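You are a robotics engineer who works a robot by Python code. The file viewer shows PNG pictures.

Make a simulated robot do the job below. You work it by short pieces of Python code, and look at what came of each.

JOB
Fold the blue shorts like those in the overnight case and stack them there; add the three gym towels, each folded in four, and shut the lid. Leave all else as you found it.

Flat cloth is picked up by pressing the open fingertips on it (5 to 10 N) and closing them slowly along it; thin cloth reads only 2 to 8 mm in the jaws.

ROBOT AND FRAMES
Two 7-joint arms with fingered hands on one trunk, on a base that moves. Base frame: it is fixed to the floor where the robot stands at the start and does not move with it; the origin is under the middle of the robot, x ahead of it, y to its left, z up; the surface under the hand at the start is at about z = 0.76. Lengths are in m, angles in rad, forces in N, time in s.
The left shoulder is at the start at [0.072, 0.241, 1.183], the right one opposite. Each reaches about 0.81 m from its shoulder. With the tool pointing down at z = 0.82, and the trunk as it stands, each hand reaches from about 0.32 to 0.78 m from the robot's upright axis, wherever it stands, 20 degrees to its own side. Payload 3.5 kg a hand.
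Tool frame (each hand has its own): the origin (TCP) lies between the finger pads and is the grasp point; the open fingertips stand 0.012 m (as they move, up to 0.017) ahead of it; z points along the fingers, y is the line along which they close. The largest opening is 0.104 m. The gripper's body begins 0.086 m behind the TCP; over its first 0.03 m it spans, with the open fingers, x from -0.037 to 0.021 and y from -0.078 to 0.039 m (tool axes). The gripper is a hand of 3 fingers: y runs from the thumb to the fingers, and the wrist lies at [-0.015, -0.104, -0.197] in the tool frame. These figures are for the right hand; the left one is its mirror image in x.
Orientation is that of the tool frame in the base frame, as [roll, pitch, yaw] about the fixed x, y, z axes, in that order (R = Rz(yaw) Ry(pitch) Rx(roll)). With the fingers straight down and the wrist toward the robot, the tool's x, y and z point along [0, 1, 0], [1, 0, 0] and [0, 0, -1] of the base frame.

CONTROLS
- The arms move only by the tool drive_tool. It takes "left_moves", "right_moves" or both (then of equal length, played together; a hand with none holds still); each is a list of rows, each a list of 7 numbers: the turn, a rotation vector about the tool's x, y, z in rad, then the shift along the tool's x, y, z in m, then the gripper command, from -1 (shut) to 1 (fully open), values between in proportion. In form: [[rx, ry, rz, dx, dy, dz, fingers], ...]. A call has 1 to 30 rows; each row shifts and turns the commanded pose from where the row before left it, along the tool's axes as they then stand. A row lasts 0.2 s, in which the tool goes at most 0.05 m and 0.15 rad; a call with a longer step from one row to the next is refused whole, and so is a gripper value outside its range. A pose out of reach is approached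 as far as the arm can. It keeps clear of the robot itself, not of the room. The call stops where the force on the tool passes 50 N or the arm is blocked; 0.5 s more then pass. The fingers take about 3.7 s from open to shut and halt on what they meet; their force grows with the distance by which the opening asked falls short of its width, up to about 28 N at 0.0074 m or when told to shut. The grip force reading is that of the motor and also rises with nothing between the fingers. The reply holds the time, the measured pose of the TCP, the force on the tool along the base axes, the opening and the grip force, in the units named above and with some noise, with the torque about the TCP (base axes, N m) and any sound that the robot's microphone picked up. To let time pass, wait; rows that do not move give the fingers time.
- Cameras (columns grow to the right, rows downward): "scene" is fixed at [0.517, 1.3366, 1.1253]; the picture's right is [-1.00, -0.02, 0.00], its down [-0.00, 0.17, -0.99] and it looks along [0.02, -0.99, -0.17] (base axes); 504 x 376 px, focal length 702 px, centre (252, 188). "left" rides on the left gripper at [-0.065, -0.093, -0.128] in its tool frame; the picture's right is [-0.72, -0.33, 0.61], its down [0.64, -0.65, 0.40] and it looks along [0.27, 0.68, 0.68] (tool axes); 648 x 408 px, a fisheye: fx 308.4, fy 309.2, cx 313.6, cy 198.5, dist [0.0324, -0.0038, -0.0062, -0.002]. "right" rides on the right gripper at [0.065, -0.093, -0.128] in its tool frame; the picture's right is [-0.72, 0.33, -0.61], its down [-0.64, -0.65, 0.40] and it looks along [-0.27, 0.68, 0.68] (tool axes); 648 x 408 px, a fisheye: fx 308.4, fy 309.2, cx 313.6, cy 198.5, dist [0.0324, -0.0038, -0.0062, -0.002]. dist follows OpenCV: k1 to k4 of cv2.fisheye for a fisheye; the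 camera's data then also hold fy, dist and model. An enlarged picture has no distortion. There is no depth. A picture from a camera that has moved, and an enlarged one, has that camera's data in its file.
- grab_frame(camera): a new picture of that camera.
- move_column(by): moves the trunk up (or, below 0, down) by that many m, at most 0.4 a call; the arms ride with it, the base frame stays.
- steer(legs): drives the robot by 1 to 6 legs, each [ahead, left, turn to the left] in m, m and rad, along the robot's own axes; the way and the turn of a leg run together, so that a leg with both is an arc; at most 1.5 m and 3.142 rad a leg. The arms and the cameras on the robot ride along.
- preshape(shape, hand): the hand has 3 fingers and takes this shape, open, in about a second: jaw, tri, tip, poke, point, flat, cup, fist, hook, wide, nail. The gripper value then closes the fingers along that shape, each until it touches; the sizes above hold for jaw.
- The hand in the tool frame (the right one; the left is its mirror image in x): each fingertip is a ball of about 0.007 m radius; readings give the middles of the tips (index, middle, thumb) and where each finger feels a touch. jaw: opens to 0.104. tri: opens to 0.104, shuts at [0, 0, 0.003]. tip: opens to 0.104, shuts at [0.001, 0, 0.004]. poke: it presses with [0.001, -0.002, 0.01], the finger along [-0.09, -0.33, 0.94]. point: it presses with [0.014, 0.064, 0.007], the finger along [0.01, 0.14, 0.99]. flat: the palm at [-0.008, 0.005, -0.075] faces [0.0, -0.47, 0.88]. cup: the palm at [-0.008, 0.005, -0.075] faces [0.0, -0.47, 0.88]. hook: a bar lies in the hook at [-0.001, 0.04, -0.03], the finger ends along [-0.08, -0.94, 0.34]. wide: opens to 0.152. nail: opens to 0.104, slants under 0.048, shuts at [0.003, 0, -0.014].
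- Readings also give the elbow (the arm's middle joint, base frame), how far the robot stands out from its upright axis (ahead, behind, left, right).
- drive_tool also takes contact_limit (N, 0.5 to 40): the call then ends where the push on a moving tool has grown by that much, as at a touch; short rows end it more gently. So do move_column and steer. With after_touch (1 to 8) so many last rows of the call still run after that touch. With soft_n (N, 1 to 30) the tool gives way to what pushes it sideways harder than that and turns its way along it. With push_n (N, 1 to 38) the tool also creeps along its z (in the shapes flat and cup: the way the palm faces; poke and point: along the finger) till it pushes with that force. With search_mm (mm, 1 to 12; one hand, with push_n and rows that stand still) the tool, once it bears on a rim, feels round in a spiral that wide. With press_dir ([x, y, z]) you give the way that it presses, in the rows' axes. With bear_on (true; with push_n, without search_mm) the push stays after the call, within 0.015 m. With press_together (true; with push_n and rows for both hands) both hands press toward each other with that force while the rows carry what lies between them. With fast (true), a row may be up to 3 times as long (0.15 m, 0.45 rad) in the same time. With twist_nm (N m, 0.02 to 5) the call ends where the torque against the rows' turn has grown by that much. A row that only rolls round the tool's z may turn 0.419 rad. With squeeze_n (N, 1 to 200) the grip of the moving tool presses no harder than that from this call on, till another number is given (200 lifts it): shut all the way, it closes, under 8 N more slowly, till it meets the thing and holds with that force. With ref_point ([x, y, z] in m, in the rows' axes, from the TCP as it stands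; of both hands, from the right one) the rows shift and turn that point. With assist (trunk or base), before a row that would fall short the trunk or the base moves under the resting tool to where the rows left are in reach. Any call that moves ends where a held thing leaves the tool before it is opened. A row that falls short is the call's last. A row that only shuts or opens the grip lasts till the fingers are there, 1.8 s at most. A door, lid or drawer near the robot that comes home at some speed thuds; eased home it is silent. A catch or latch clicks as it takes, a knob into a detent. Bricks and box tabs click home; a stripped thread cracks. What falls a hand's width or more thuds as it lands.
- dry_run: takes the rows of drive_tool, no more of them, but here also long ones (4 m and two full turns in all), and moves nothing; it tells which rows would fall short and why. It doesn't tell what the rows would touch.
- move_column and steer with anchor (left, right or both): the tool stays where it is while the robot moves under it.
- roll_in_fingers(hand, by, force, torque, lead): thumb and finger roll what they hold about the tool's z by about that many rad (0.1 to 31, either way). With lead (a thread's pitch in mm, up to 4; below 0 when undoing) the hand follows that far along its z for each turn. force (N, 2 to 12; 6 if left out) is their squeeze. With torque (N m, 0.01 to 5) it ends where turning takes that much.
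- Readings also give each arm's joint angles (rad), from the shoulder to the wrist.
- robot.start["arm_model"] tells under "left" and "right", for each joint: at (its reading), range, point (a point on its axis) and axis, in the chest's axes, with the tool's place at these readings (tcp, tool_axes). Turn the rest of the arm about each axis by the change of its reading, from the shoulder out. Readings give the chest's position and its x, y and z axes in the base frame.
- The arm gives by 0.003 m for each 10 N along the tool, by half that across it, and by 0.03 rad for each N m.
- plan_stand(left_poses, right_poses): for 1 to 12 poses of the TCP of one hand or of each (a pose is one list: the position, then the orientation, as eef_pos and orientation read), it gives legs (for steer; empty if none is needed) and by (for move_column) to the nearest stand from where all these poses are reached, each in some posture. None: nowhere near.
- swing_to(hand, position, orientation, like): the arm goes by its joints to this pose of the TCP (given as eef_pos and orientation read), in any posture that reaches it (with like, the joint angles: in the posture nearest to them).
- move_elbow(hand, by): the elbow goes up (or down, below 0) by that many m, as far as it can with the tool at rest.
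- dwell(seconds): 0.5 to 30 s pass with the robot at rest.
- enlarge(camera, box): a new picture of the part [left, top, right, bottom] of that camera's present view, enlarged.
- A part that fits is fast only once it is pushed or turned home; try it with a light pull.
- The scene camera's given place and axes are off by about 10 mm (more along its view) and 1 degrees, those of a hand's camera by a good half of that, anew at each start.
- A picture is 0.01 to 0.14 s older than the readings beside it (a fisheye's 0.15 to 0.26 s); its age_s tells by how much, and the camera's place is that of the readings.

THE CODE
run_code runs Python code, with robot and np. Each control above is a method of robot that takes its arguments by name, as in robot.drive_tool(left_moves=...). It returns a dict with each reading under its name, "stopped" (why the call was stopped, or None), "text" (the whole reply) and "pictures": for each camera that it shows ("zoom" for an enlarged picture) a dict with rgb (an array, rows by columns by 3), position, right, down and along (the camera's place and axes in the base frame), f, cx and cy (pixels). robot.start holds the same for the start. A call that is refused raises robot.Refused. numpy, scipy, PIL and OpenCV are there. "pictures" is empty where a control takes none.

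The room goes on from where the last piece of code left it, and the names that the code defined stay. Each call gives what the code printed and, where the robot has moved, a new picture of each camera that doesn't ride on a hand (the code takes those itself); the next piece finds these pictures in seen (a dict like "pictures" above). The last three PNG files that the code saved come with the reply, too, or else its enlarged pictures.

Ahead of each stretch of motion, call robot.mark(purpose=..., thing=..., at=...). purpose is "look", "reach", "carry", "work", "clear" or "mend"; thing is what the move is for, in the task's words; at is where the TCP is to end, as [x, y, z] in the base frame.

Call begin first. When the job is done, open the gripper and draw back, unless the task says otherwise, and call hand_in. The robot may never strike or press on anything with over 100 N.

Request:
begin()

```text
The code runs in /workdir/runs/start0.
t: 0.0
left_eef_pos: [0.3987, 0.0921, 0.8917]
left_orientation: [-3.14, 0.0, 1.569]
left_ft_force: [0.0, 0.0, 0.0]
left_torque: [0.0, 0.0, 0.0]
left_gripper_width: 0.1036
left_grasp_force: 0.1
left_shape: jaw
left_fingertips: [[-0.0063, 0.0576, 0.0037], [0.0111, 0.0592, 0.0041], [0.0001, -0.0594, 0.0028]]
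left_joint angles: [1.311, 0.595, -1.566, 2.354, 0.532, -1.737, 1.66]
left_elbow: [0.316, 0.386, 1.078]
right_eef_pos: [0.4242, -0.2105, 0.9217]
right_orientation: [-3.14, 0.0, 1.569]
right_ft_force: [0.0, 0.0, 0.0]
right_torque: [0.0, 0.0, 0.0]
right_gripper_width: 0.1036
right_grasp_force: 0.2
right_shape: jaw
right_fingertips: [[0.0062, 0.057, 0.0032], [-0.0107, 0.0591, 0.0041], [0.0002, -0.0589, 0.0015]]
right_joint angles: [0.438, 0.499, -0.339, 2.429, 0.333, -1.892, 0.623]
right_elbow: [0.176, -0.377, 0.933]
trunk travel left (down, up): [-0.28, 0.474]
robot x, y, heading: [-0.0049, -0.0012, 0.001]
stands out: [0.5, 0.24, 0.44, 0.45]
chest position: [0.0519, -0.0, 1.1858]
chest axes: [[0.9896, 0.0, -0.1441], [0.0, 1.0, 0.0], [0.1441, 0.0, 0.9896]]
at 0 s; pictures: scene
```

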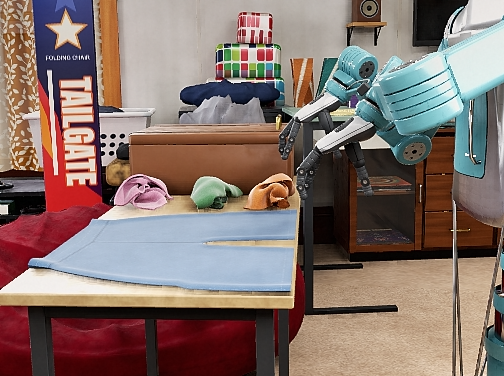

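```python
from PIL import Image
import json
print({k:(v if k not in ('pictures','text') else None) for k,v in robot.start.items()})
def save(p,name,scale=1):
    im=Image.fromarray(p['rgb'])
    if scale!=1: im=im.resize((int(im.width*scale),int(im.height*scale)),Image.LANCZOS)
    im.save(name)
L=robot.grab_frame(camera='left'); R=robot.grab_frame(camera='right')
print(L['text'])
print({k:v for k,v in L['pictures']['left'].items() if k!='rgb'})
save(L['pictures']['left'],'l.png',2); save(R['pictures']['right'],'r.png',2)
z=robot.enlarge(camera='scene',box=[0,100,320,320])
print({k:(v if k!='rgb' else v.shape) for k,v in z['pictures']['zoom'].items()})
save(z['pictures']['zoom'],'z.png')
```

```text
{'stopped': None, 'text': None, 't': 0.0, 'left_eef_pos': [0.3987, 0.0921, 0.8917], 'left_orientation': [-3.14, 0.0, 1.569], 'left_ft_force': [0.0, 0.0, 0.0], 'left_torque': [0.0, 0.0, 0.0], 'left_gripper_width': 0.1036, 'left_grasp_force': 0.1, 'left_shape': 'jaw', 'left_fingertips': [[-0.0063, 0.0576, 0.0037], [0.0111, 0.0592, 0.0041], [0.0001, -0.0594, 0.0028]], 'left_joint angles': [1.311, 0.595, -1.566, 2.354, 0.532, -1.737, 1.66], 'left_elbow': [0.316, 0.386, 1.078], 'right_eef_pos': [0.4242, -0.2105, 0.9217], 'right_orientation': [-3.14, 0.0, 1.569], 'right_ft_force': [0.0, 0.0, 0.0], 'right_torque': [0.0, 0.0, 0.0], 'right_gripper_width': 0.1036, 'right_grasp_force': 0.2, 'right_shape': 'jaw', 'right_fingertips': [[0.0062, 0.057, 0.0032], [-0.0107, 0.0591, 0.0041], [0.0002, -0.0589, 0.0015]], 'right_joint angles': [0.438, 0.499, -0.339, 2.429, 0.333, -1.892, 0.623], 'right_elbow': [0.176, -0.377, 0.933], 'trunk travel left (down, up)': [-0.28, 0.474], 'robot x, y, heading': [-0.0049, -0.0012, 0.001], 'stands out': [0.5, 0.24, 0.44, 0.45], 'chest position': [0.0519, -0.0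, 1.1858], 'chest axes': [[0.9896, 0.0, -0.1441], [0.0, 1.0, 0.0], [0.1441, 0.0, 0.9896]], 'pictures': None, 'arm_model': {'left': {'at': [1.31057, 0.59603, -1.56486, 2.35532, 0.5325, -1.7359, 1.66033], 'range': [[-1.15192, 2.96706], [-0.40143, 2.56563], [-2.56563, 2.56563], [0.03491, 2.51327], [-2.86234, 2.86234], [-2.00713, 2.00713], [-3.00197, 3.00197]], 'point': [[0.02, 0.1735, 0.0], [0.02, 0.2405, 0.0], [0.0924, 0.2913, -0.0193], [0.2768, 0.386, -0.0682], [0.2881, 0.2932, -0.0707], [0.254, 0.1072, -0.0608], [0.2931, 0.1072, -0.0995]], 'axis': [[0.0, -1.0, 0.0], [0.2573, 0.0, 0.9663], [-0.7997, -0.5614, 0.2129], [-0.2541, -0.0049, -0.9672], [0.18, 0.9823, -0.0523], [-0.7013, 0.0908, -0.707], [-0.7099, 0.0003, 0.7043]], 'slides': [False, False, False, False, False, False, False], 'tcp': [0.3856, 0.0921, -0.2411], 'tool_axes': [[0.0011, 1.0, 0.0008], [0.9897, -0.0012, 0.1431], [0.1431, 0.0006, -0.9897]]}, 'right': {'at': [0.4386, 0.49986, -0.33772, 2.42967, 0.33318, -1.89194, 0.62273], 'range': [[-1.15192, 2.96706], [-0.40143, 2.56563], [-2.56563, 2.56563], [0.03491, 2.51327], [-2.86234, 2.86234], [-2.00713, 2.00713], [-3.00197, 3.00197]], 'point': [[0.02, -0.1735, 0.0], [0.02, -0.2405, 0.0], [0.0537, -0.2839, -0.0719], [0.1589, -0.3767, -0.2323], [0.2144, -0.3302, -0.173], [0.275, -0.2255, -0.0274], [0.314, -0.2255, -0.0662]], 'axis': [[0.0, -1.0, 0.0], [-0.9053, 0.0, -0.4247], [0.3727, -0.4794, -0.7945], [0.1079, -0.828, 0.5502], [0.32, 0.5529, 0.7693], [0.4098, -0.8129, 0.4138], [0.7095, -0.001, -0.7047]], 'slides': [False, False, False, False, False, False, False], 'tcp': [0.4065, -0.2106, -0.2077], 'tool_axes': [[0.0015, 1.0, 0.0001], [0.9898, -0.0015, 0.1426], [0.1426, -0.0001, -0.9898]]}}}
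taken
{'position': array([0.3061, 0.0274, 1.0197]), 'right': array([-0.3278, -0.719 , -0.6129]), 'down': array([-0.6529,  0.6413, -0.403 ]), 'along': array([ 0.6828,  0.268 , -0.6797]), 'f': 308.4, 'cx': 313.6, 'cy': 198.5, 'fy': 309.2, 'dist': array([ 0.0324, -0.0038, -0.0062, -0.002 ]), 'model': 'fisheye', 'age_s': 0.205}
{'position': array([0.517 , 1.3366, 1.1253]), 'right': array([-0.9998, -0.0215,  0.    ]), 'down': array([-0.0036,  0.1664, -0.9861]), 'along': array([ 0.0212, -0.9858, -0.1664]), 'f': 1105.1, 'cx': 396.9, 'cy': 153.3, 'age_s': 0.032, 'rgb': (376, 504, 3)}
at 0 s; pictures: l.png, r.png, z.png
```

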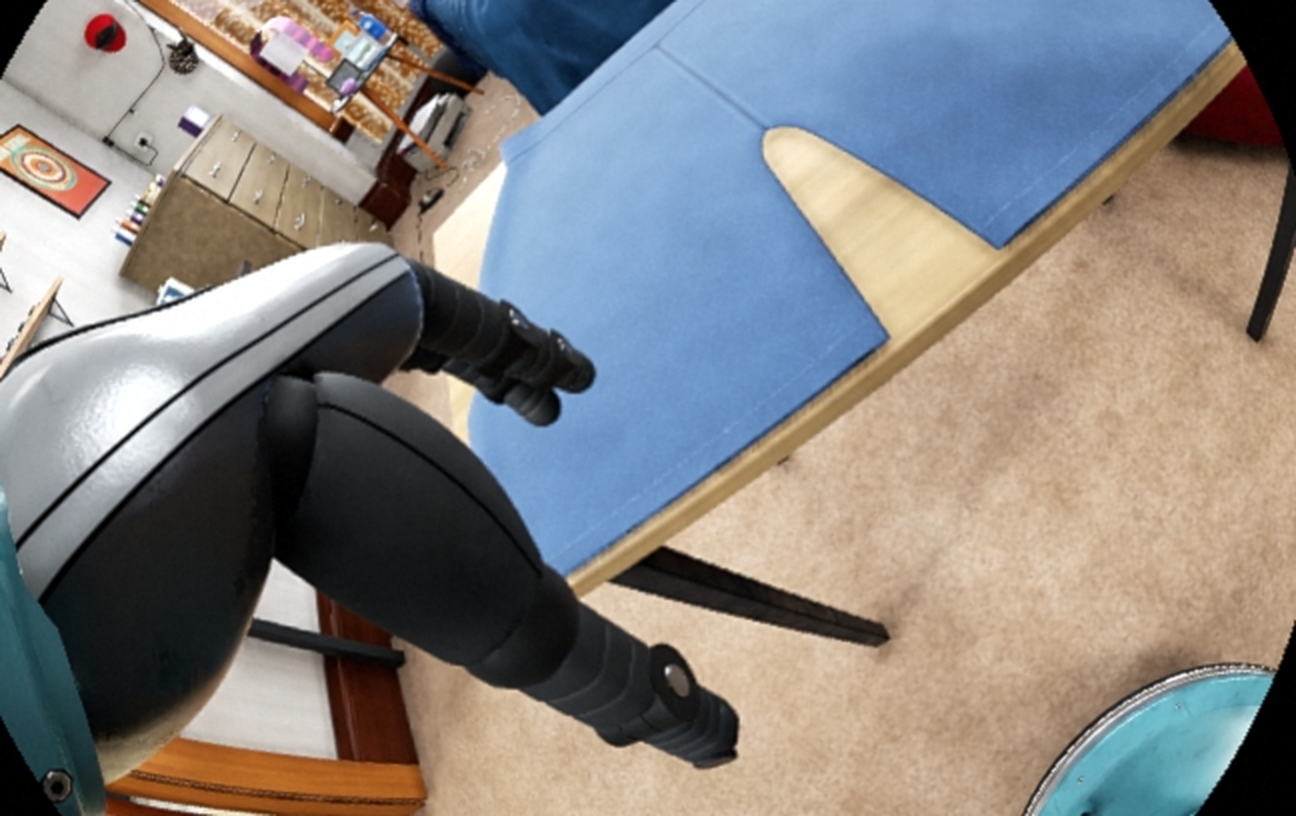

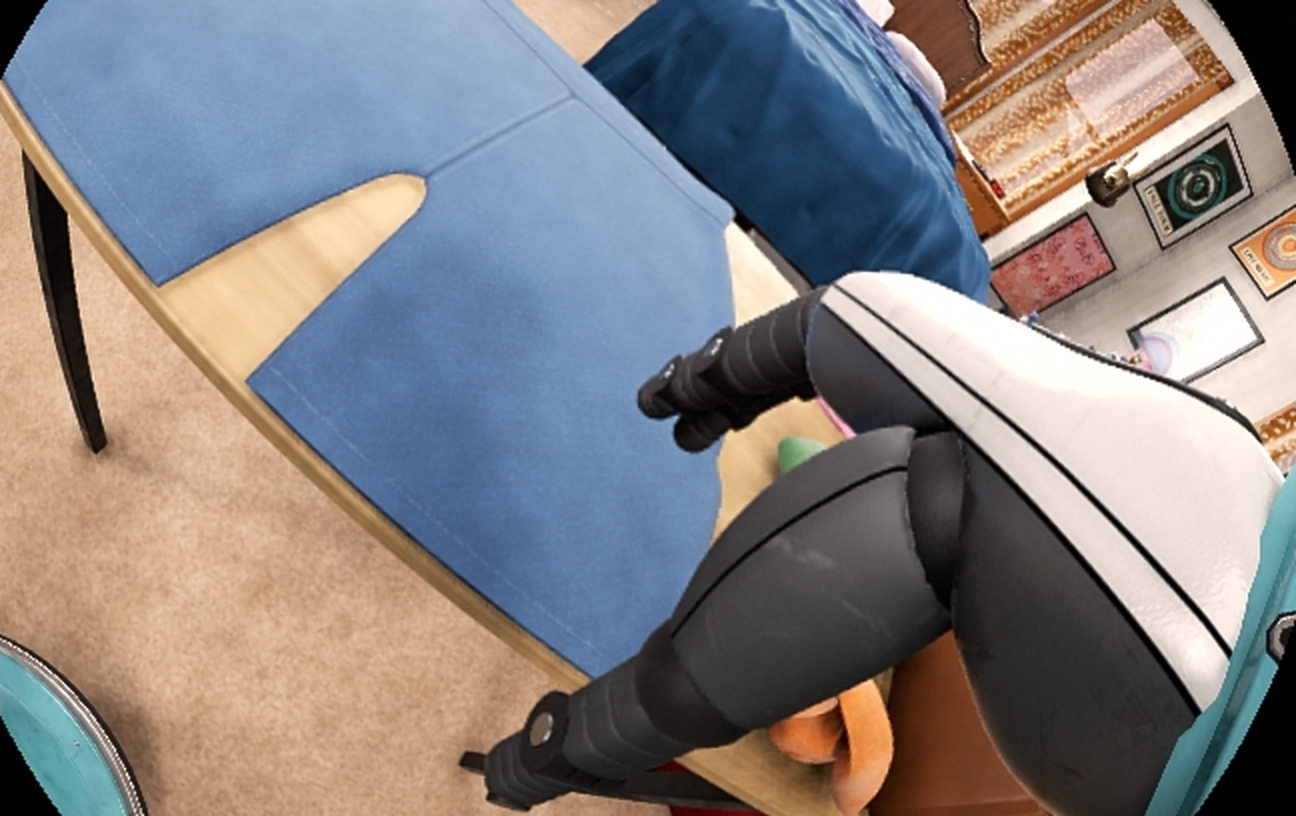

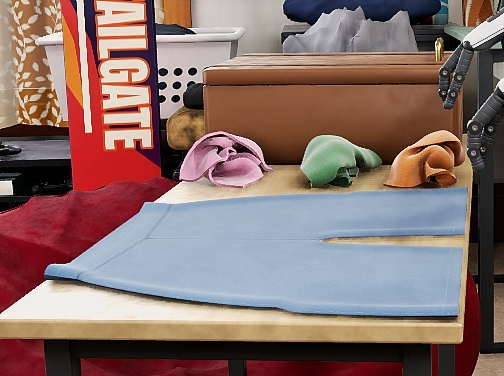

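```python
def zoom(cam,box,name,scale=2):
    z=robot.enlarge(camera=cam,box=box)['pictures']['zoom']; save(z,name,scale); return z
z1=zoom('scene',[115,95,315,220],'z1.png')
z2=zoom('scene',[235,100,319,163],'z2.png')
z3=zoom('scene',[100,160,310,225],'z3.png')
```

```text
at 0 s; pictures: z1.png, z2.png, z3.png
```

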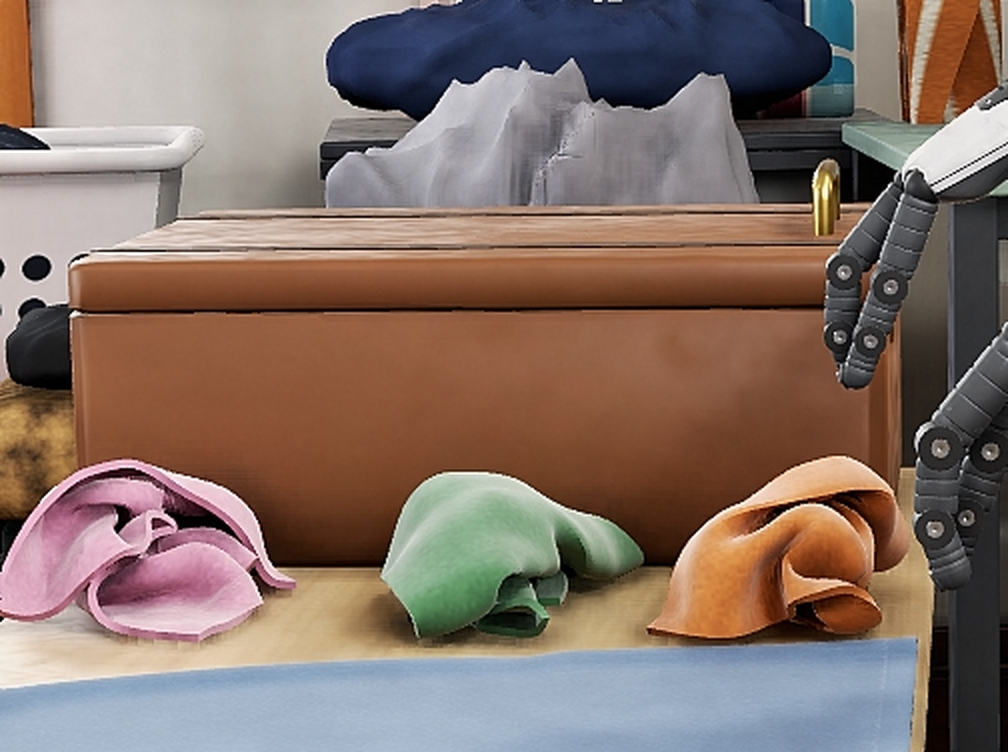

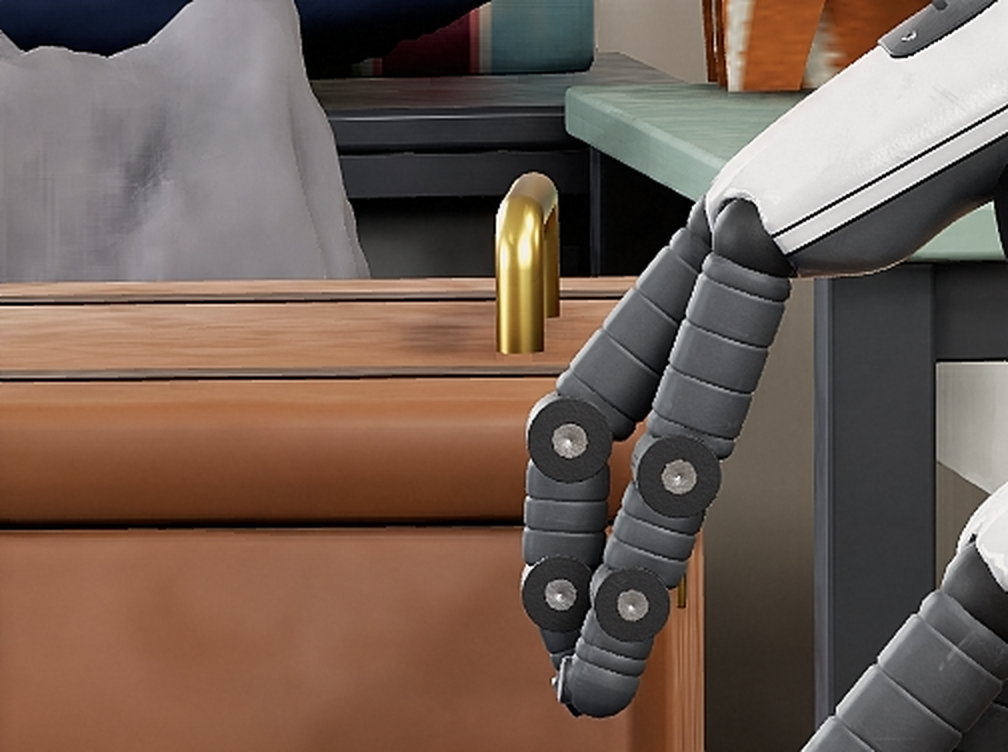

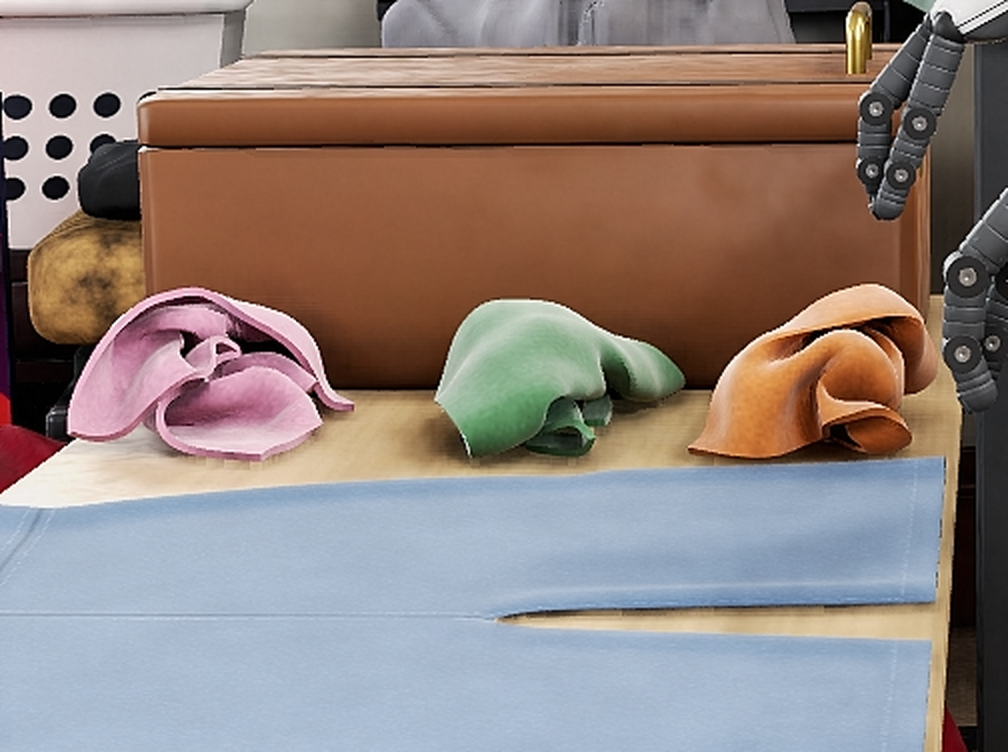

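```python
import cv2
from scipy.spatial.transform import Rotation as Rot
np.set_printoptions(precision=4,suppress=True,linewidth=160)
def project(p,X):
    X=np.asarray(X,float); d=X-p['position']
    x=d@p['right']; y=d@p['down']; z=d@p['along']
    if p.get('model')=='fisheye':
        r=np.hypot(x,y); th=np.arctan2(r,z); k=p['dist']
        td=th*(1+k[0]*th**2+k[1]*th**4+k[2]*th**6+k[3]*th**8)
        s=np.where(r>1e-9,td/np.maximum(r,1e-9),0)
        u=p['f']*x*s+p['cx']; v=p['fy']*y*s+p['cy']
        bad=th>1.35
        return np.stack([np.where(bad,-1e4,u),np.where(bad,-1e4,v)],-1)
    zz=np.where(z>1e-3,z,1e-9)
    return np.stack([p['f']*x/zz+p['cx'],p['f']*y/zz+p['cy']],-1)
def ray(p,u,v):
    if p.get('model')=='fisheye':
        a=(u-p['cx'])/p['f']; b=(v-p['cy'])/p['fy']; td=np.hypot(a,b); k=p['dist']; th=td
        for _ in range(20):
            th=th-(th*(1+k[0]*th**2+k[1]*th**4+k[2]*th**6+k[3]*th**8)-td)/(1+3*k[0]*th**2+5*k[1]*th**4+7*k[2]*th**6+9*k[3]*th**8)
        s=np.sin(th)/max(td,1e-9)
        d=a*s*p['right']+b*s*p['down']+np.cos(th)*p['along']
    else:
        d=(u-p['cx'])/p['f']*p['right']+(v-p['cy'])/p['f']*p['down']+p['along']
    return d/np.linalg.norm(d)
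def onz(p,u,v,z=0.76):
    d=ray(p,u,v); return p['position']+d*(z-p['position'][2])/d[2]
def tri(obs):
    A=np.zeros((3,3));b=np.zeros(3)
    for p,u,v in obs:
        d=ray(p,u,v);M=np.eye(3)-np.outer(d,d);A+=M;b+=M@p['position']
    X=np.linalg.solve(A,b)
    return X,[float(np.linalg.norm(np.cross(X-p['position'],ray(p,u,v)))) for p,u,v in obs]
def ortho(p,xr=(0.35,1.05),yr=(-0.9,0.5),z=0.76,res=0.001,grid=0.05,name=None):
    # picture up = +x, picture left = +y
    xs=np.arange(xr[1],xr[0],-res); ys=np.arange(yr[1],yr[0],-res)
    Y,X=np.meshgrid(ys,xs); P=np.stack([X,Y,np.full_like(X,z)],-1)
    uv=project(p,P).astype(np.float32)
    im=cv2.remap(np.ascontiguousarray(p['rgb']),uv[...,0],uv[...,1],cv2.INTER_CUBIC)
    if grid:
        ov=im.copy()
        for x in np.arange(np.ceil(xr[0]/grid)*grid,xr[1],grid):
            r=int(round((xr[1]-x)/res)); cv2.line(ov,(0,r),(im.shape[1],r),(255,255,255),1)
        for y in np.arange(np.ceil(yr[0]/grid)*grid,yr[1],grid):
            c=int(round((yr[1]-y)/res)); cv2.line(ov,(c,0),(c,im.shape[0]),(255,255,255),1)
        im=cv2.addWeighted(ov,0.3,im,0.7,0)
        for x in np.arange(np.ceil(xr[0]/grid)*grid,xr[1],grid):
            r=int(round((xr[1]-x)/res)); cv2.putText(im,'%.2f'%x,(2,r-2),0,0.42,(255,255,0),1,cv2.LINE_AA)
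        for y in np.arange(np.ceil(yr[0]/grid)*grid,yr[1],grid):
            c=int(round((yr[1]-y)/res)); cv2.putText(im,'%.2f'%y,(c-18,12),0,0.42,(255,255,0),1,cv2.LINE_AA)
    if name: Image.fromarray(im).save(name)
    return im
S0=robot.grab_frame(camera='scene')['pictures']['scene']; L0=L['pictures']['left']; R0=R['pictures']['right']
ortho(S0,name='a.png');ortho(L0,name='b.png');ortho(R0,name='c.png')
print(tri([(L0,888/2,338/2),(R0,160/2,286/2)]),tri([(L0,1001/2,248/2),(R0,247/2,381/2)]))
```

```text
(array([ 0.4674, -0.0077,  0.7628]), [0.0068632762266584105, 0.0068632762266584]) (array([ 0.461 , -0.0783,  0.7657]), [0.006295473023442257, 0.006295473023442203])
at 0 s; pictures: a.png, b.png, c.png
```

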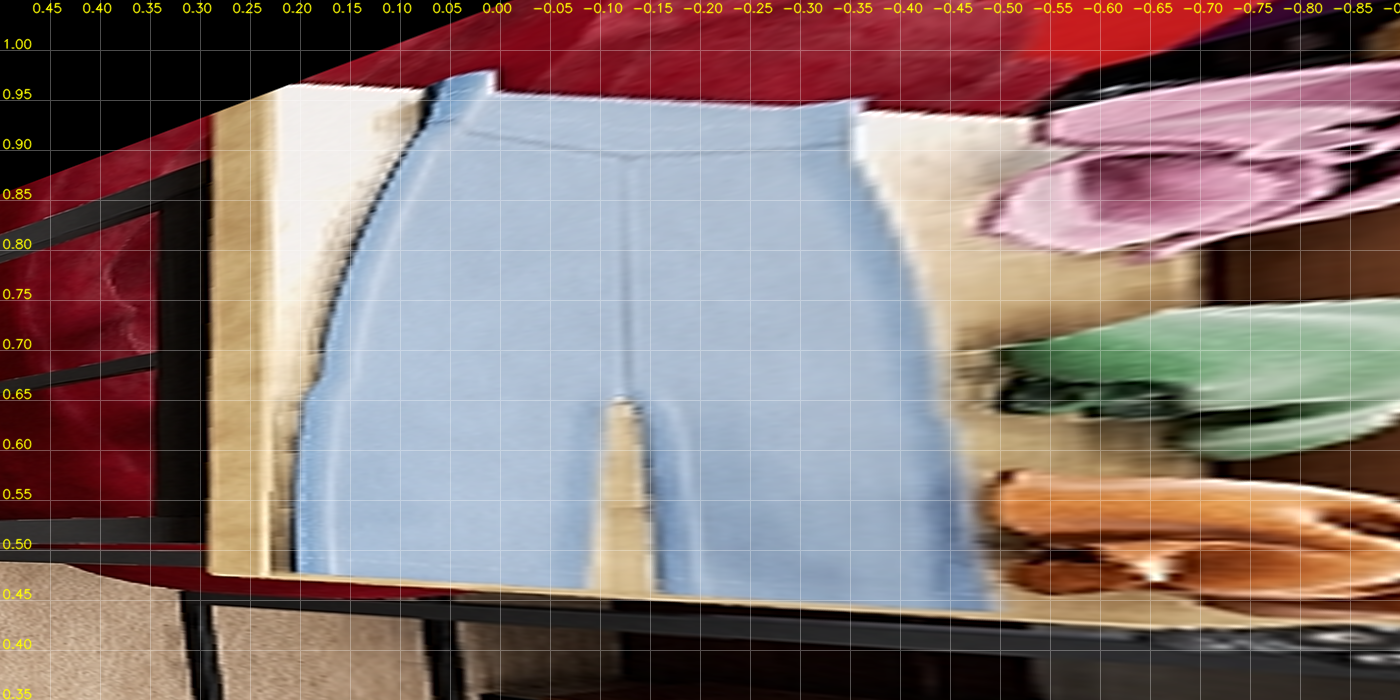

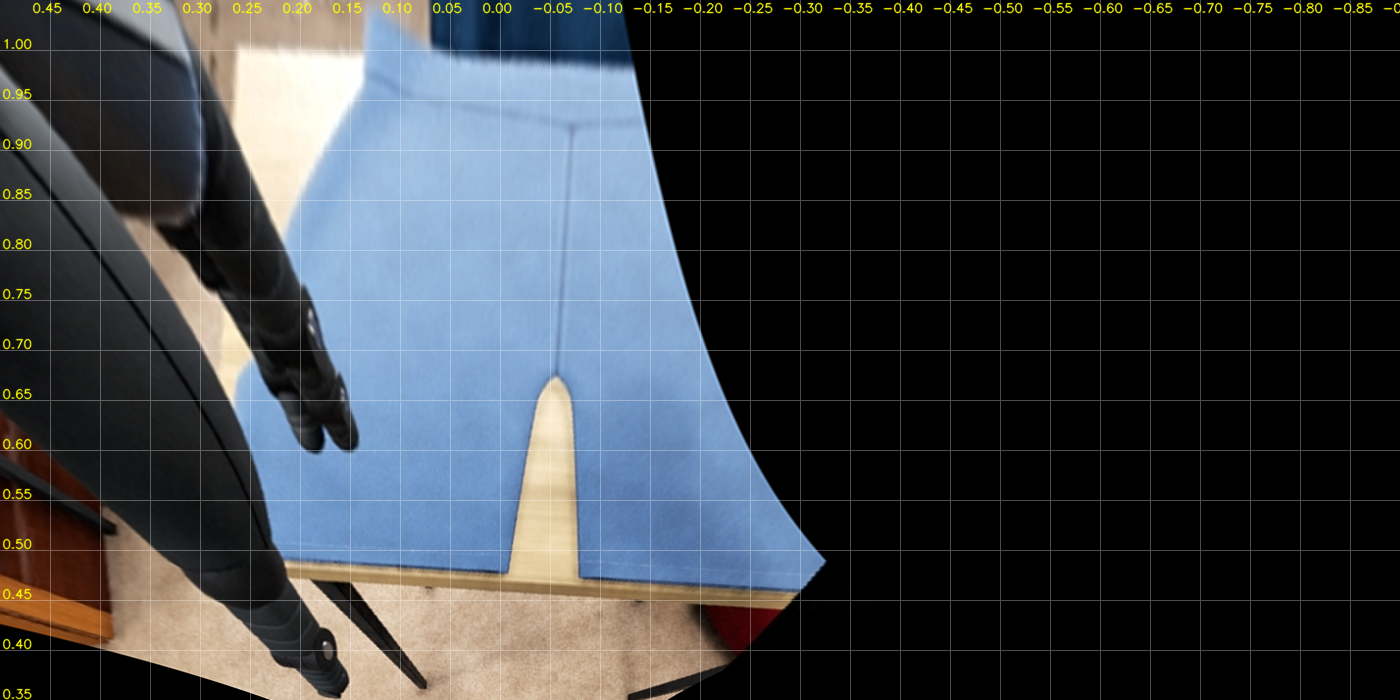

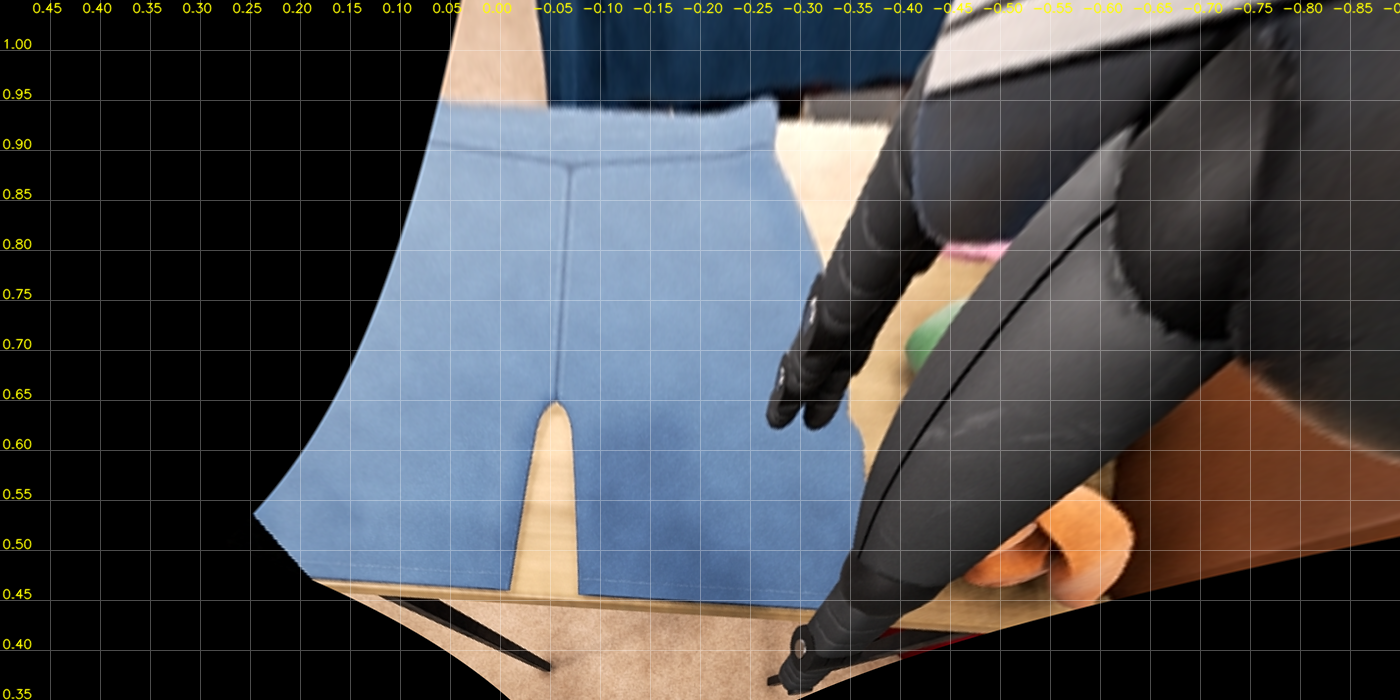

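```python
def RT(r,h): return Rot.from_euler('xyz',r[h+'_orientation']).as_matrix(), np.array(r[h+'_eef_pos'])
def tips(r,h):
    Rm,p=RT(r,h); return p+np.array(r[h+'_fingertips'])@Rm.T
st=robot.start
def mark(p,pts,scale,col=(255,0,0),rad=0.007):
    im=np.array(Image.fromarray(p['rgb']).resize((int(p['rgb'].shape[1]*scale),int(p['rgb'].shape[0]*scale)),Image.LANCZOS))
    for X in pts:
        u,v=project(p,X); rr=rad*p['f']/np.linalg.norm(X-p['position'])*scale
        cv2.circle(im,(int((u+0.5)*scale),int((v+0.5)*scale)),max(2,int(rr)),col,1,cv2.LINE_AA)
    return im
zs=robot.enlarge(camera='scene',box=[265,110,385,210])['pictures']['zoom']
Image.fromarray(mark(zs,list(tips(st,'left'))+list(tips(st,'right')),2)).save('a.png')
Image.fromarray(mark(L0,tips(st,'left'),2)).save('b.png')
Image.fromarray(mark(R0,tips(st,'right'),2)).save('c.png')
print(L.keys())
```

```text
dict_keys(['stopped', 'text', 'taken', 'pictures'])
at 0 s; pictures: a.png, b.png, c.png
```

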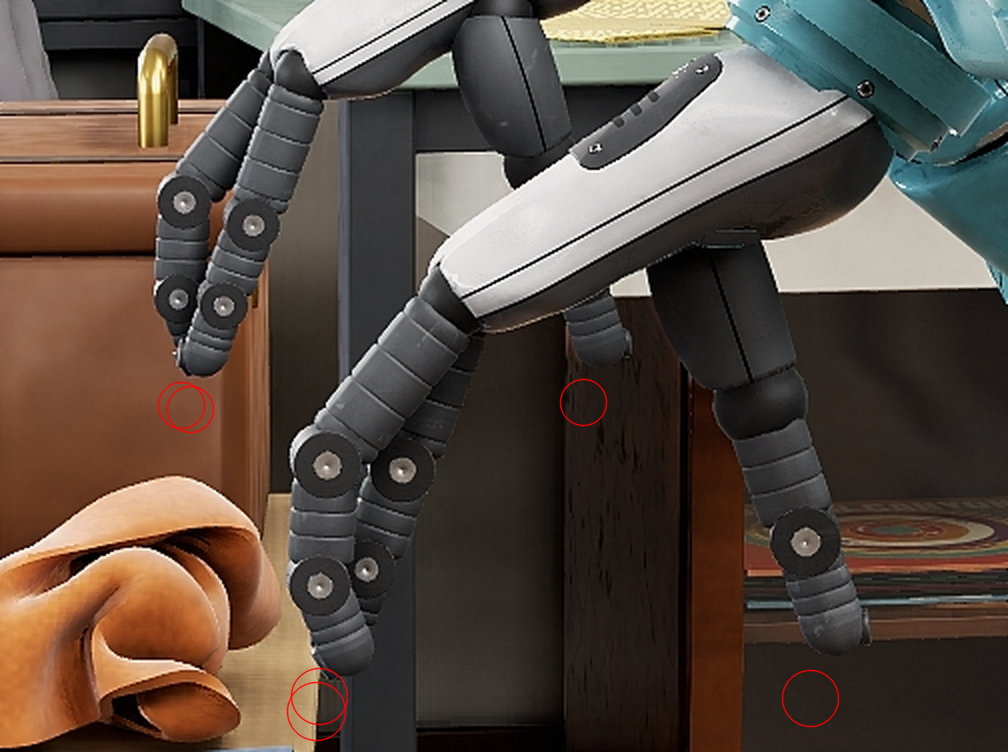

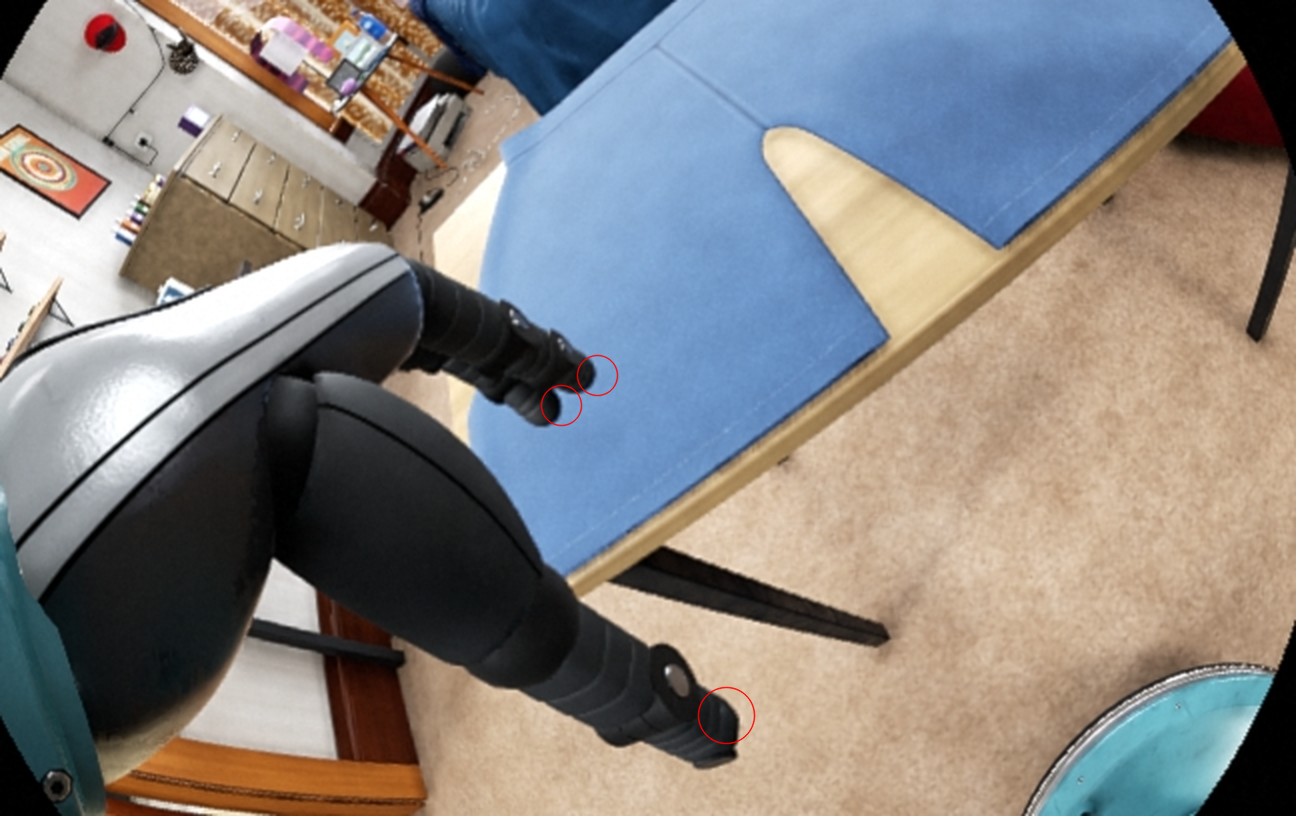

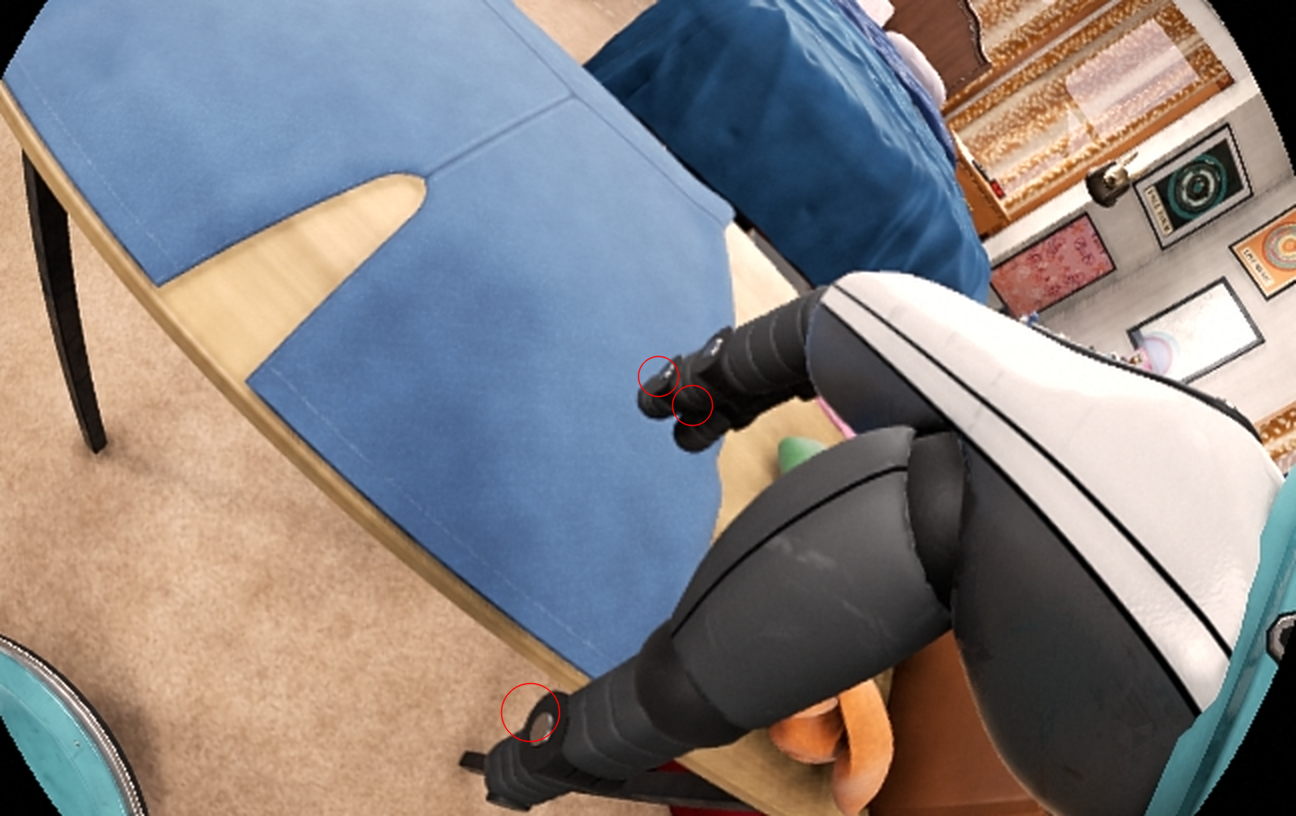

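```python
from scipy.optimize import least_squares
CORR={'scene':np.zeros(6),'left':np.zeros(6),'right':np.zeros(6)}
def fix(p,cam,c=None):
    c=CORR[cam] if c is None else c
    M=np.stack([p['right'],p['down'],p['along']],1)
    U,_,Vt=np.linalg.svd(M); M=U@Vt
    M2=M@Rot.from_rotvec(c[:3]).as_matrix()
    q=dict(p); q['position']=p['position']+M@c[3:]; q['right'],q['down'],q['along']=M2.T
    return q
def s2(u,v,s=2): return ((u+0.5)/s-0.5,(v+0.5)/s-0.5)
tl,tr=tips(st,'left'),tips(st,'right')
KNOWN=[('left',L0,tl[0],s2(576,374),1.5),('left',L0,tl[1],s2(541,407),1.5),('left',L0,tl[2],s2(710,738),3),
('right',R0,tr[0],s2(657,399),1.5),('right',R0,tr[1],s2(694,431),1.5),('right',R0,tr[2],s2(514,775),3),
('scene',zs,tr[0],s2(205,353),2),('scene',zs,tr[2],s2(602,343),2),('scene',zs,tl[1],s2(345,648),2),('scene',zs,tl[2],s2(836,628),2)]
FREE=[ # (obs list, z prior)
([('left',L0,s2(888,338)),('right',R0,s2(160,286)),('scene',z3,s2(931,641))],0.763),
([('left',L0,s2(1001,248)),('right',R0,s2(247,381)),('scene',z3,s2(937,599))],0.763),
([('left',L0,s2(766,130)),('right',R0,s2(426,178)),('scene',z3,s2(497,619))],0.763),
([('left',L0,s2(657,46)),('right',R0,s2(574,95))],0.763),
]
def BA(verbose=True):
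    cams=['scene','left','right']
    X0=[tri([(fix(p,c),*uv) for c,p,uv in ob])[0] for ob,_ in FREE]
    def res(x):
        C={c:x[6*i:6*i+6] for i,c in enumerate(cams)}; r=[]
        for c in cams:
            s=1 if c=='scene' else 0.6
            r+=list(C[c][:3]/(0.012*s))+list(C[c][3:]/(0.008*s)*np.array([1,1,0.5 if c=='scene' else 1]))
        for c,p,X,uv,sg in KNOWN: r+=list((project(fix(p,c,C[c]),X)-uv)/sg)
        for i,(ob,zp) in enumerate(FREE):
            X=x[18+3*i:21+3*i]
            for c,p,uv in ob: r+=list((project(fix(p,c,C[c]),X)-uv)/(0.7 if c!='scene' else 1.5))
            if zp: r.append((X[2]-zp)/0.004)
        return np.array(r)
    x0=np.concatenate([CORR[c] for c in cams]+X0)
    s=least_squares(res,x0,loss='soft_l1',f_scale=2)
    for i,c in enumerate(cams): CORR[c]=s.x[6*i:6*i+6]
    if verbose: print(CORR,'\n',s.x[18:].reshape(-1,3),'\n',np.round(res(s.x),1))
BA()
a=ortho(fix(S0,'scene'),yr=(-1.1,0.4),name='a.png')
b=ortho(fix(L0,'left'),yr=(-1.1,0.4));c=ortho(fix(R0,'right'),yr=(-1.1,0.4))
Image.fromarray(cv2.addWeighted(b,.5,c,.5,0)).save('b.png')
Z1=fix(z1,'scene')
print('case bottom edge',onz(Z1,*s2(340,567)),onz(Z1,*s2(660,567)))
print(robot.dry_run(right_moves=[[0,0,0,0,0.2,-0.3,1]])['text'])
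```

```text
{'scene': array([-0.0063, -0.0009,  0.0173, -0.0058,  0.0052, -0.0059]), 'left': array([-0.0039,  0.0081,  0.0026,  0.0046, -0.0011,  0.0077]), 'right': array([ 0.0017, -0.0069,  0.0027,  0.0022, -0.0081,  0.0106])} 
 [[ 0.472  -0.0082  0.7626]
 [ 0.4665 -0.0776  0.7637]
 [ 0.6566 -0.0549  0.7633]
 [ 0.8795 -0.069   0.7648]] 
 [-0.5 -0.1  1.4 -0.7  0.6 -0.4 -0.5  1.1  0.4  1.  -0.2  1.6  0.2 -1.   0.4  0.5 -1.7  2.2  0.2  0.4 -0.3 -0.1 -0.6 -0.6  0.   0.7 -0.2 -0.1  0.9 -1.4  1.1
  0.5 -0.3 -0.6 -0.2  0.2 -0.   0.   0.6 -0.2 -0.2 -0.6 -0.   0.4 -0.1 -0.4  0.   0.1  0.3  0.1 -0.1  0.2  0.5  0.1 -0.3 -0.1 -0.6 -0.5  0.1 -0.2  0.2  0.1
  0.2  0.4]
case bottom edge [ 0.7648 -0.613   0.76  ] [ 0.5839 -0.5998  0.76  ]
every row is in reach
right fingertips at the last pose, as now bent (base frame): [[0.683, -0.205, 1.218], [0.684, -0.222, 1.217], [0.566, -0.211, 1.219]]
at 0 s; pictures: scene, a.png, b.png
```

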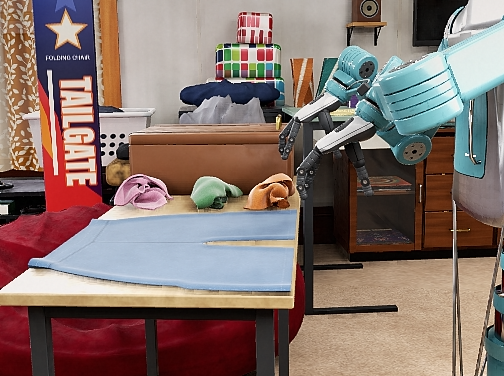

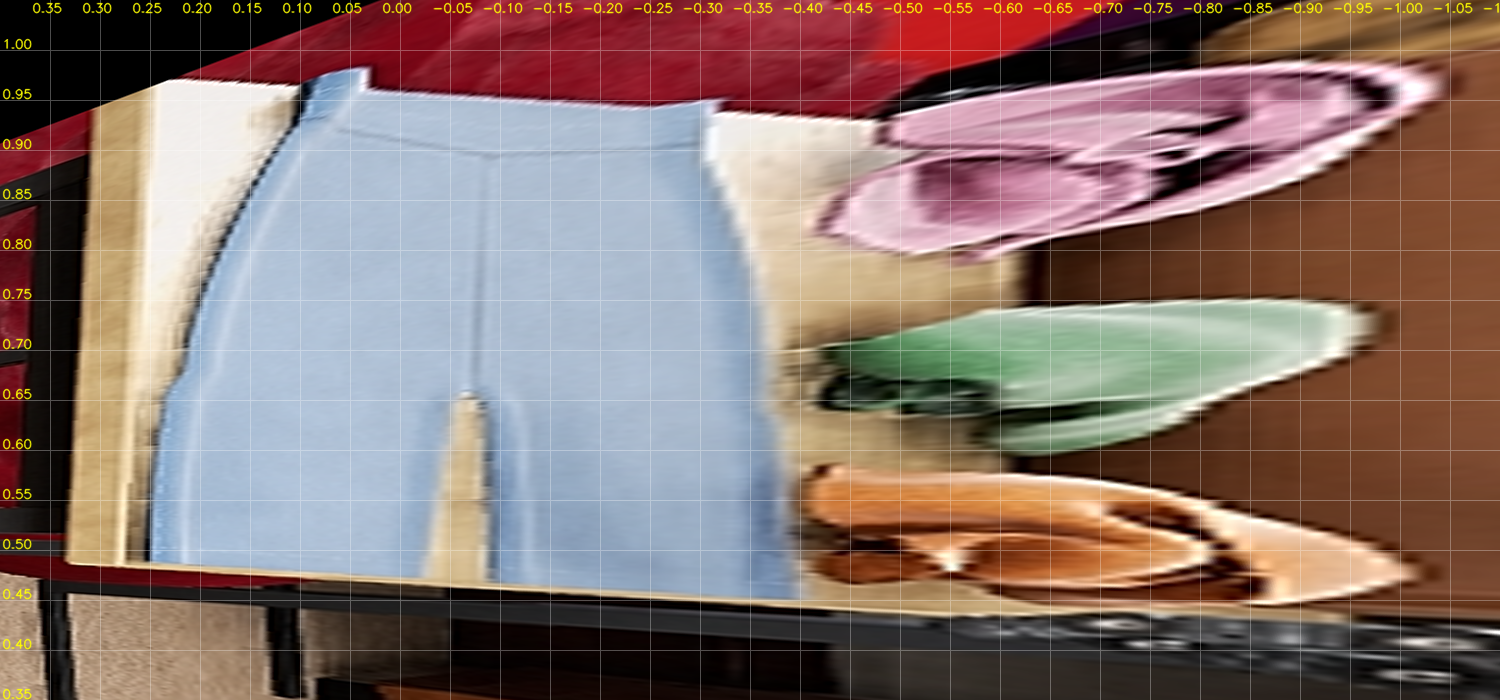

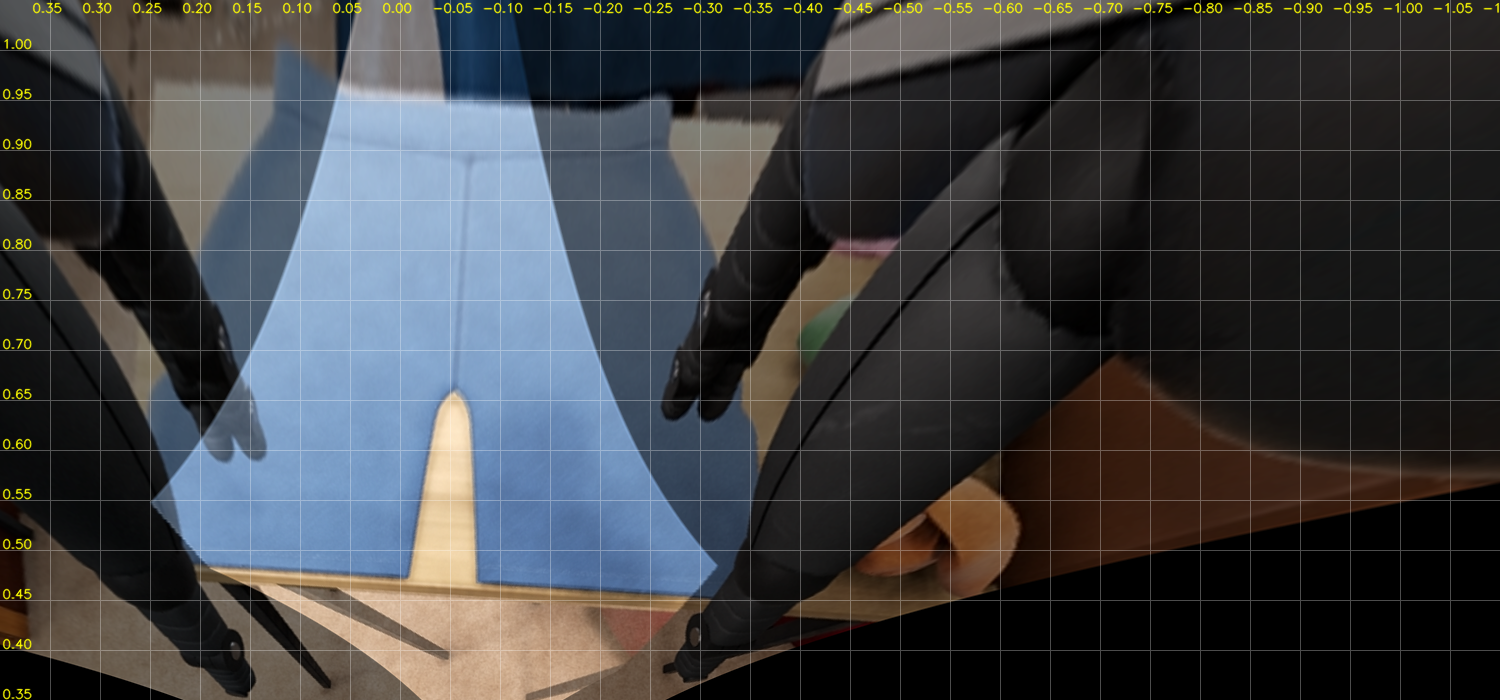

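```python
def onplane(p,u,v,P0,n):
    d=ray(p,u,v); return p['position']+d*((np.array(P0)-p['position'])@n)/(d@n)
TA=np.radians(-3.4); ex=np.array([np.cos(TA),np.sin(TA),0]); ey=np.array([-np.sin(TA),np.cos(TA),0]); ez=np.array([0,0,1.])
P0=[0.584,-0.602,0.76]
for nm,uv in dict(backtop=(70,262),backseam=(72,312),frontseam=(900,310),lidtop=(500,248),seam=(500,310)).items(): print(nm,onplane(Z1,*s2(*uv),P0,ey))
zt=onplane(Z1,*s2(500,248),P0,ey)[2]
for nm,uv in dict(farback=(195,212),farfront=(860,203)).items(): print(nm,onz(Z1,*s2(*uv),zt))
Z2=fix(z2,'scene')
for nm,uv in dict(post1=(520,351),post2=(540,316),farlid=(500,276),near=(500,378)).items(): print(nm,onz(Z2,*s2(*uv),zt))
p1=onz(Z2,*s2(520,351),zt)
print('top',onplane(Z2,*s2(520,195),p1,ey),'dia',onplane(Z2,*s2(497,300),p1,ey)-onplane(Z2,*s2(544,300),p1,ey))
down=[-np.pi,0,np.pi/2+TA]
def ori(pitch_fwd,yaw=0):
    # tool pointing down, tilted so that fingers point forward by pitch_fwd
    R0=np.array([[0,1,0],[1,0,0],[0,0,-1.]]).T
    return Rot.from_euler('z',yaw).as_matrix()@Rot.from_euler('y',-pitch_fwd).as_matrix()@R0
def pose(p,Rm): return list(map(float,p))+list(map(float,Rot.from_matrix(Rm).as_euler('xyz')))
H=np.array([0.885,-0.78,0.92])
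def arc(th,r0=np.array([-0.405,0,0.06])):
    return H+Rot.from_euler('z',TA).apply(Rot.from_euler('y',th).apply(r0))
for tilt in (0,0.3,0.6):
  for ths in ([0,30,60],[0,30,60,80],[0,30,60,80,100],[100]):
    r=robot.plan_stand(right_poses=[pose(arc(np.radians(t)),ori(tilt,TA)) for t in ths])
    print(tilt,ths,r['text'])
```

```text
backtop [ 0.9111 -0.6214  0.9338]
backseam [ 0.9113 -0.6214  0.9057]
frontseam [ 0.449 -0.594  0.903]
lidtop [ 0.6692 -0.6071  0.9392]
seam [ 0.6702 -0.6071  0.9048]
farback [ 0.882  -0.8826  0.9392]
farfront [ 0.463  -0.8719  0.9392]
post1 [ 0.4896 -0.6571  0.9392]
post2 [ 0.4829 -0.7526  0.9392]
farlid [ 0.4911 -0.8764  0.9392]
near [ 0.4954 -0.5893  0.9392]
top [ 0.4892 -0.6571  0.9764] dia [ 0.0112 -0.0007  0.0001]
0 [0, 30, 60] legs: [[0.3, -0.225, 0.0]]
by: 0.1
0 [0, 30, 60, 80] legs: [[0.3, -0.3, 0.0], [0.0, 0.0, 0.262]]
by: 0.2
0 [0, 30, 60, 80, 100] legs: [[0.3, -0.375, 0.0], [0.0, 0.0, 1.047]]
by: 0.2
0 [100] legs: [[1.05, -0.3, 0.0], [0.0, 0.0, -0.262]]
by: 0.0
0.3 [0, 30, 60] legs: [[0.3, -0.225, 0.0]]
by: 0.0
0.3 [0, 30, 60, 80] legs: [[0.3, -0.3, 0.0]]
by: 0.2
0.3 [0, 30, 60, 80, 100] legs: [[0.3, -0.3, 0.0], [0.0, 0.0, 0.524]]
by: 0.2
0.3 [100] legs: [[0.3, -0.375, 0.0], [0.0, 0.0, 0.524]]
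by: 0.2
0.6 [0, 30, 60] legs: [[0.225, -0.225, 0.0]]
by: 0.0
0.6 [0, 30, 60, 80] legs: [[0.3, -0.3, 0.0]]
by: 0.0
0.6 [0, 30, 60, 80, 100] legs: [[0.3, -0.3, 0.0], [0.0, 0.0, 0.262]]
by: 0.1
0.6 [100] legs: [[0.3, -0.375, 0.0], [0.0, 0.0, 0.262]]
by: 0.1
at 0 s; pictures: scene
```

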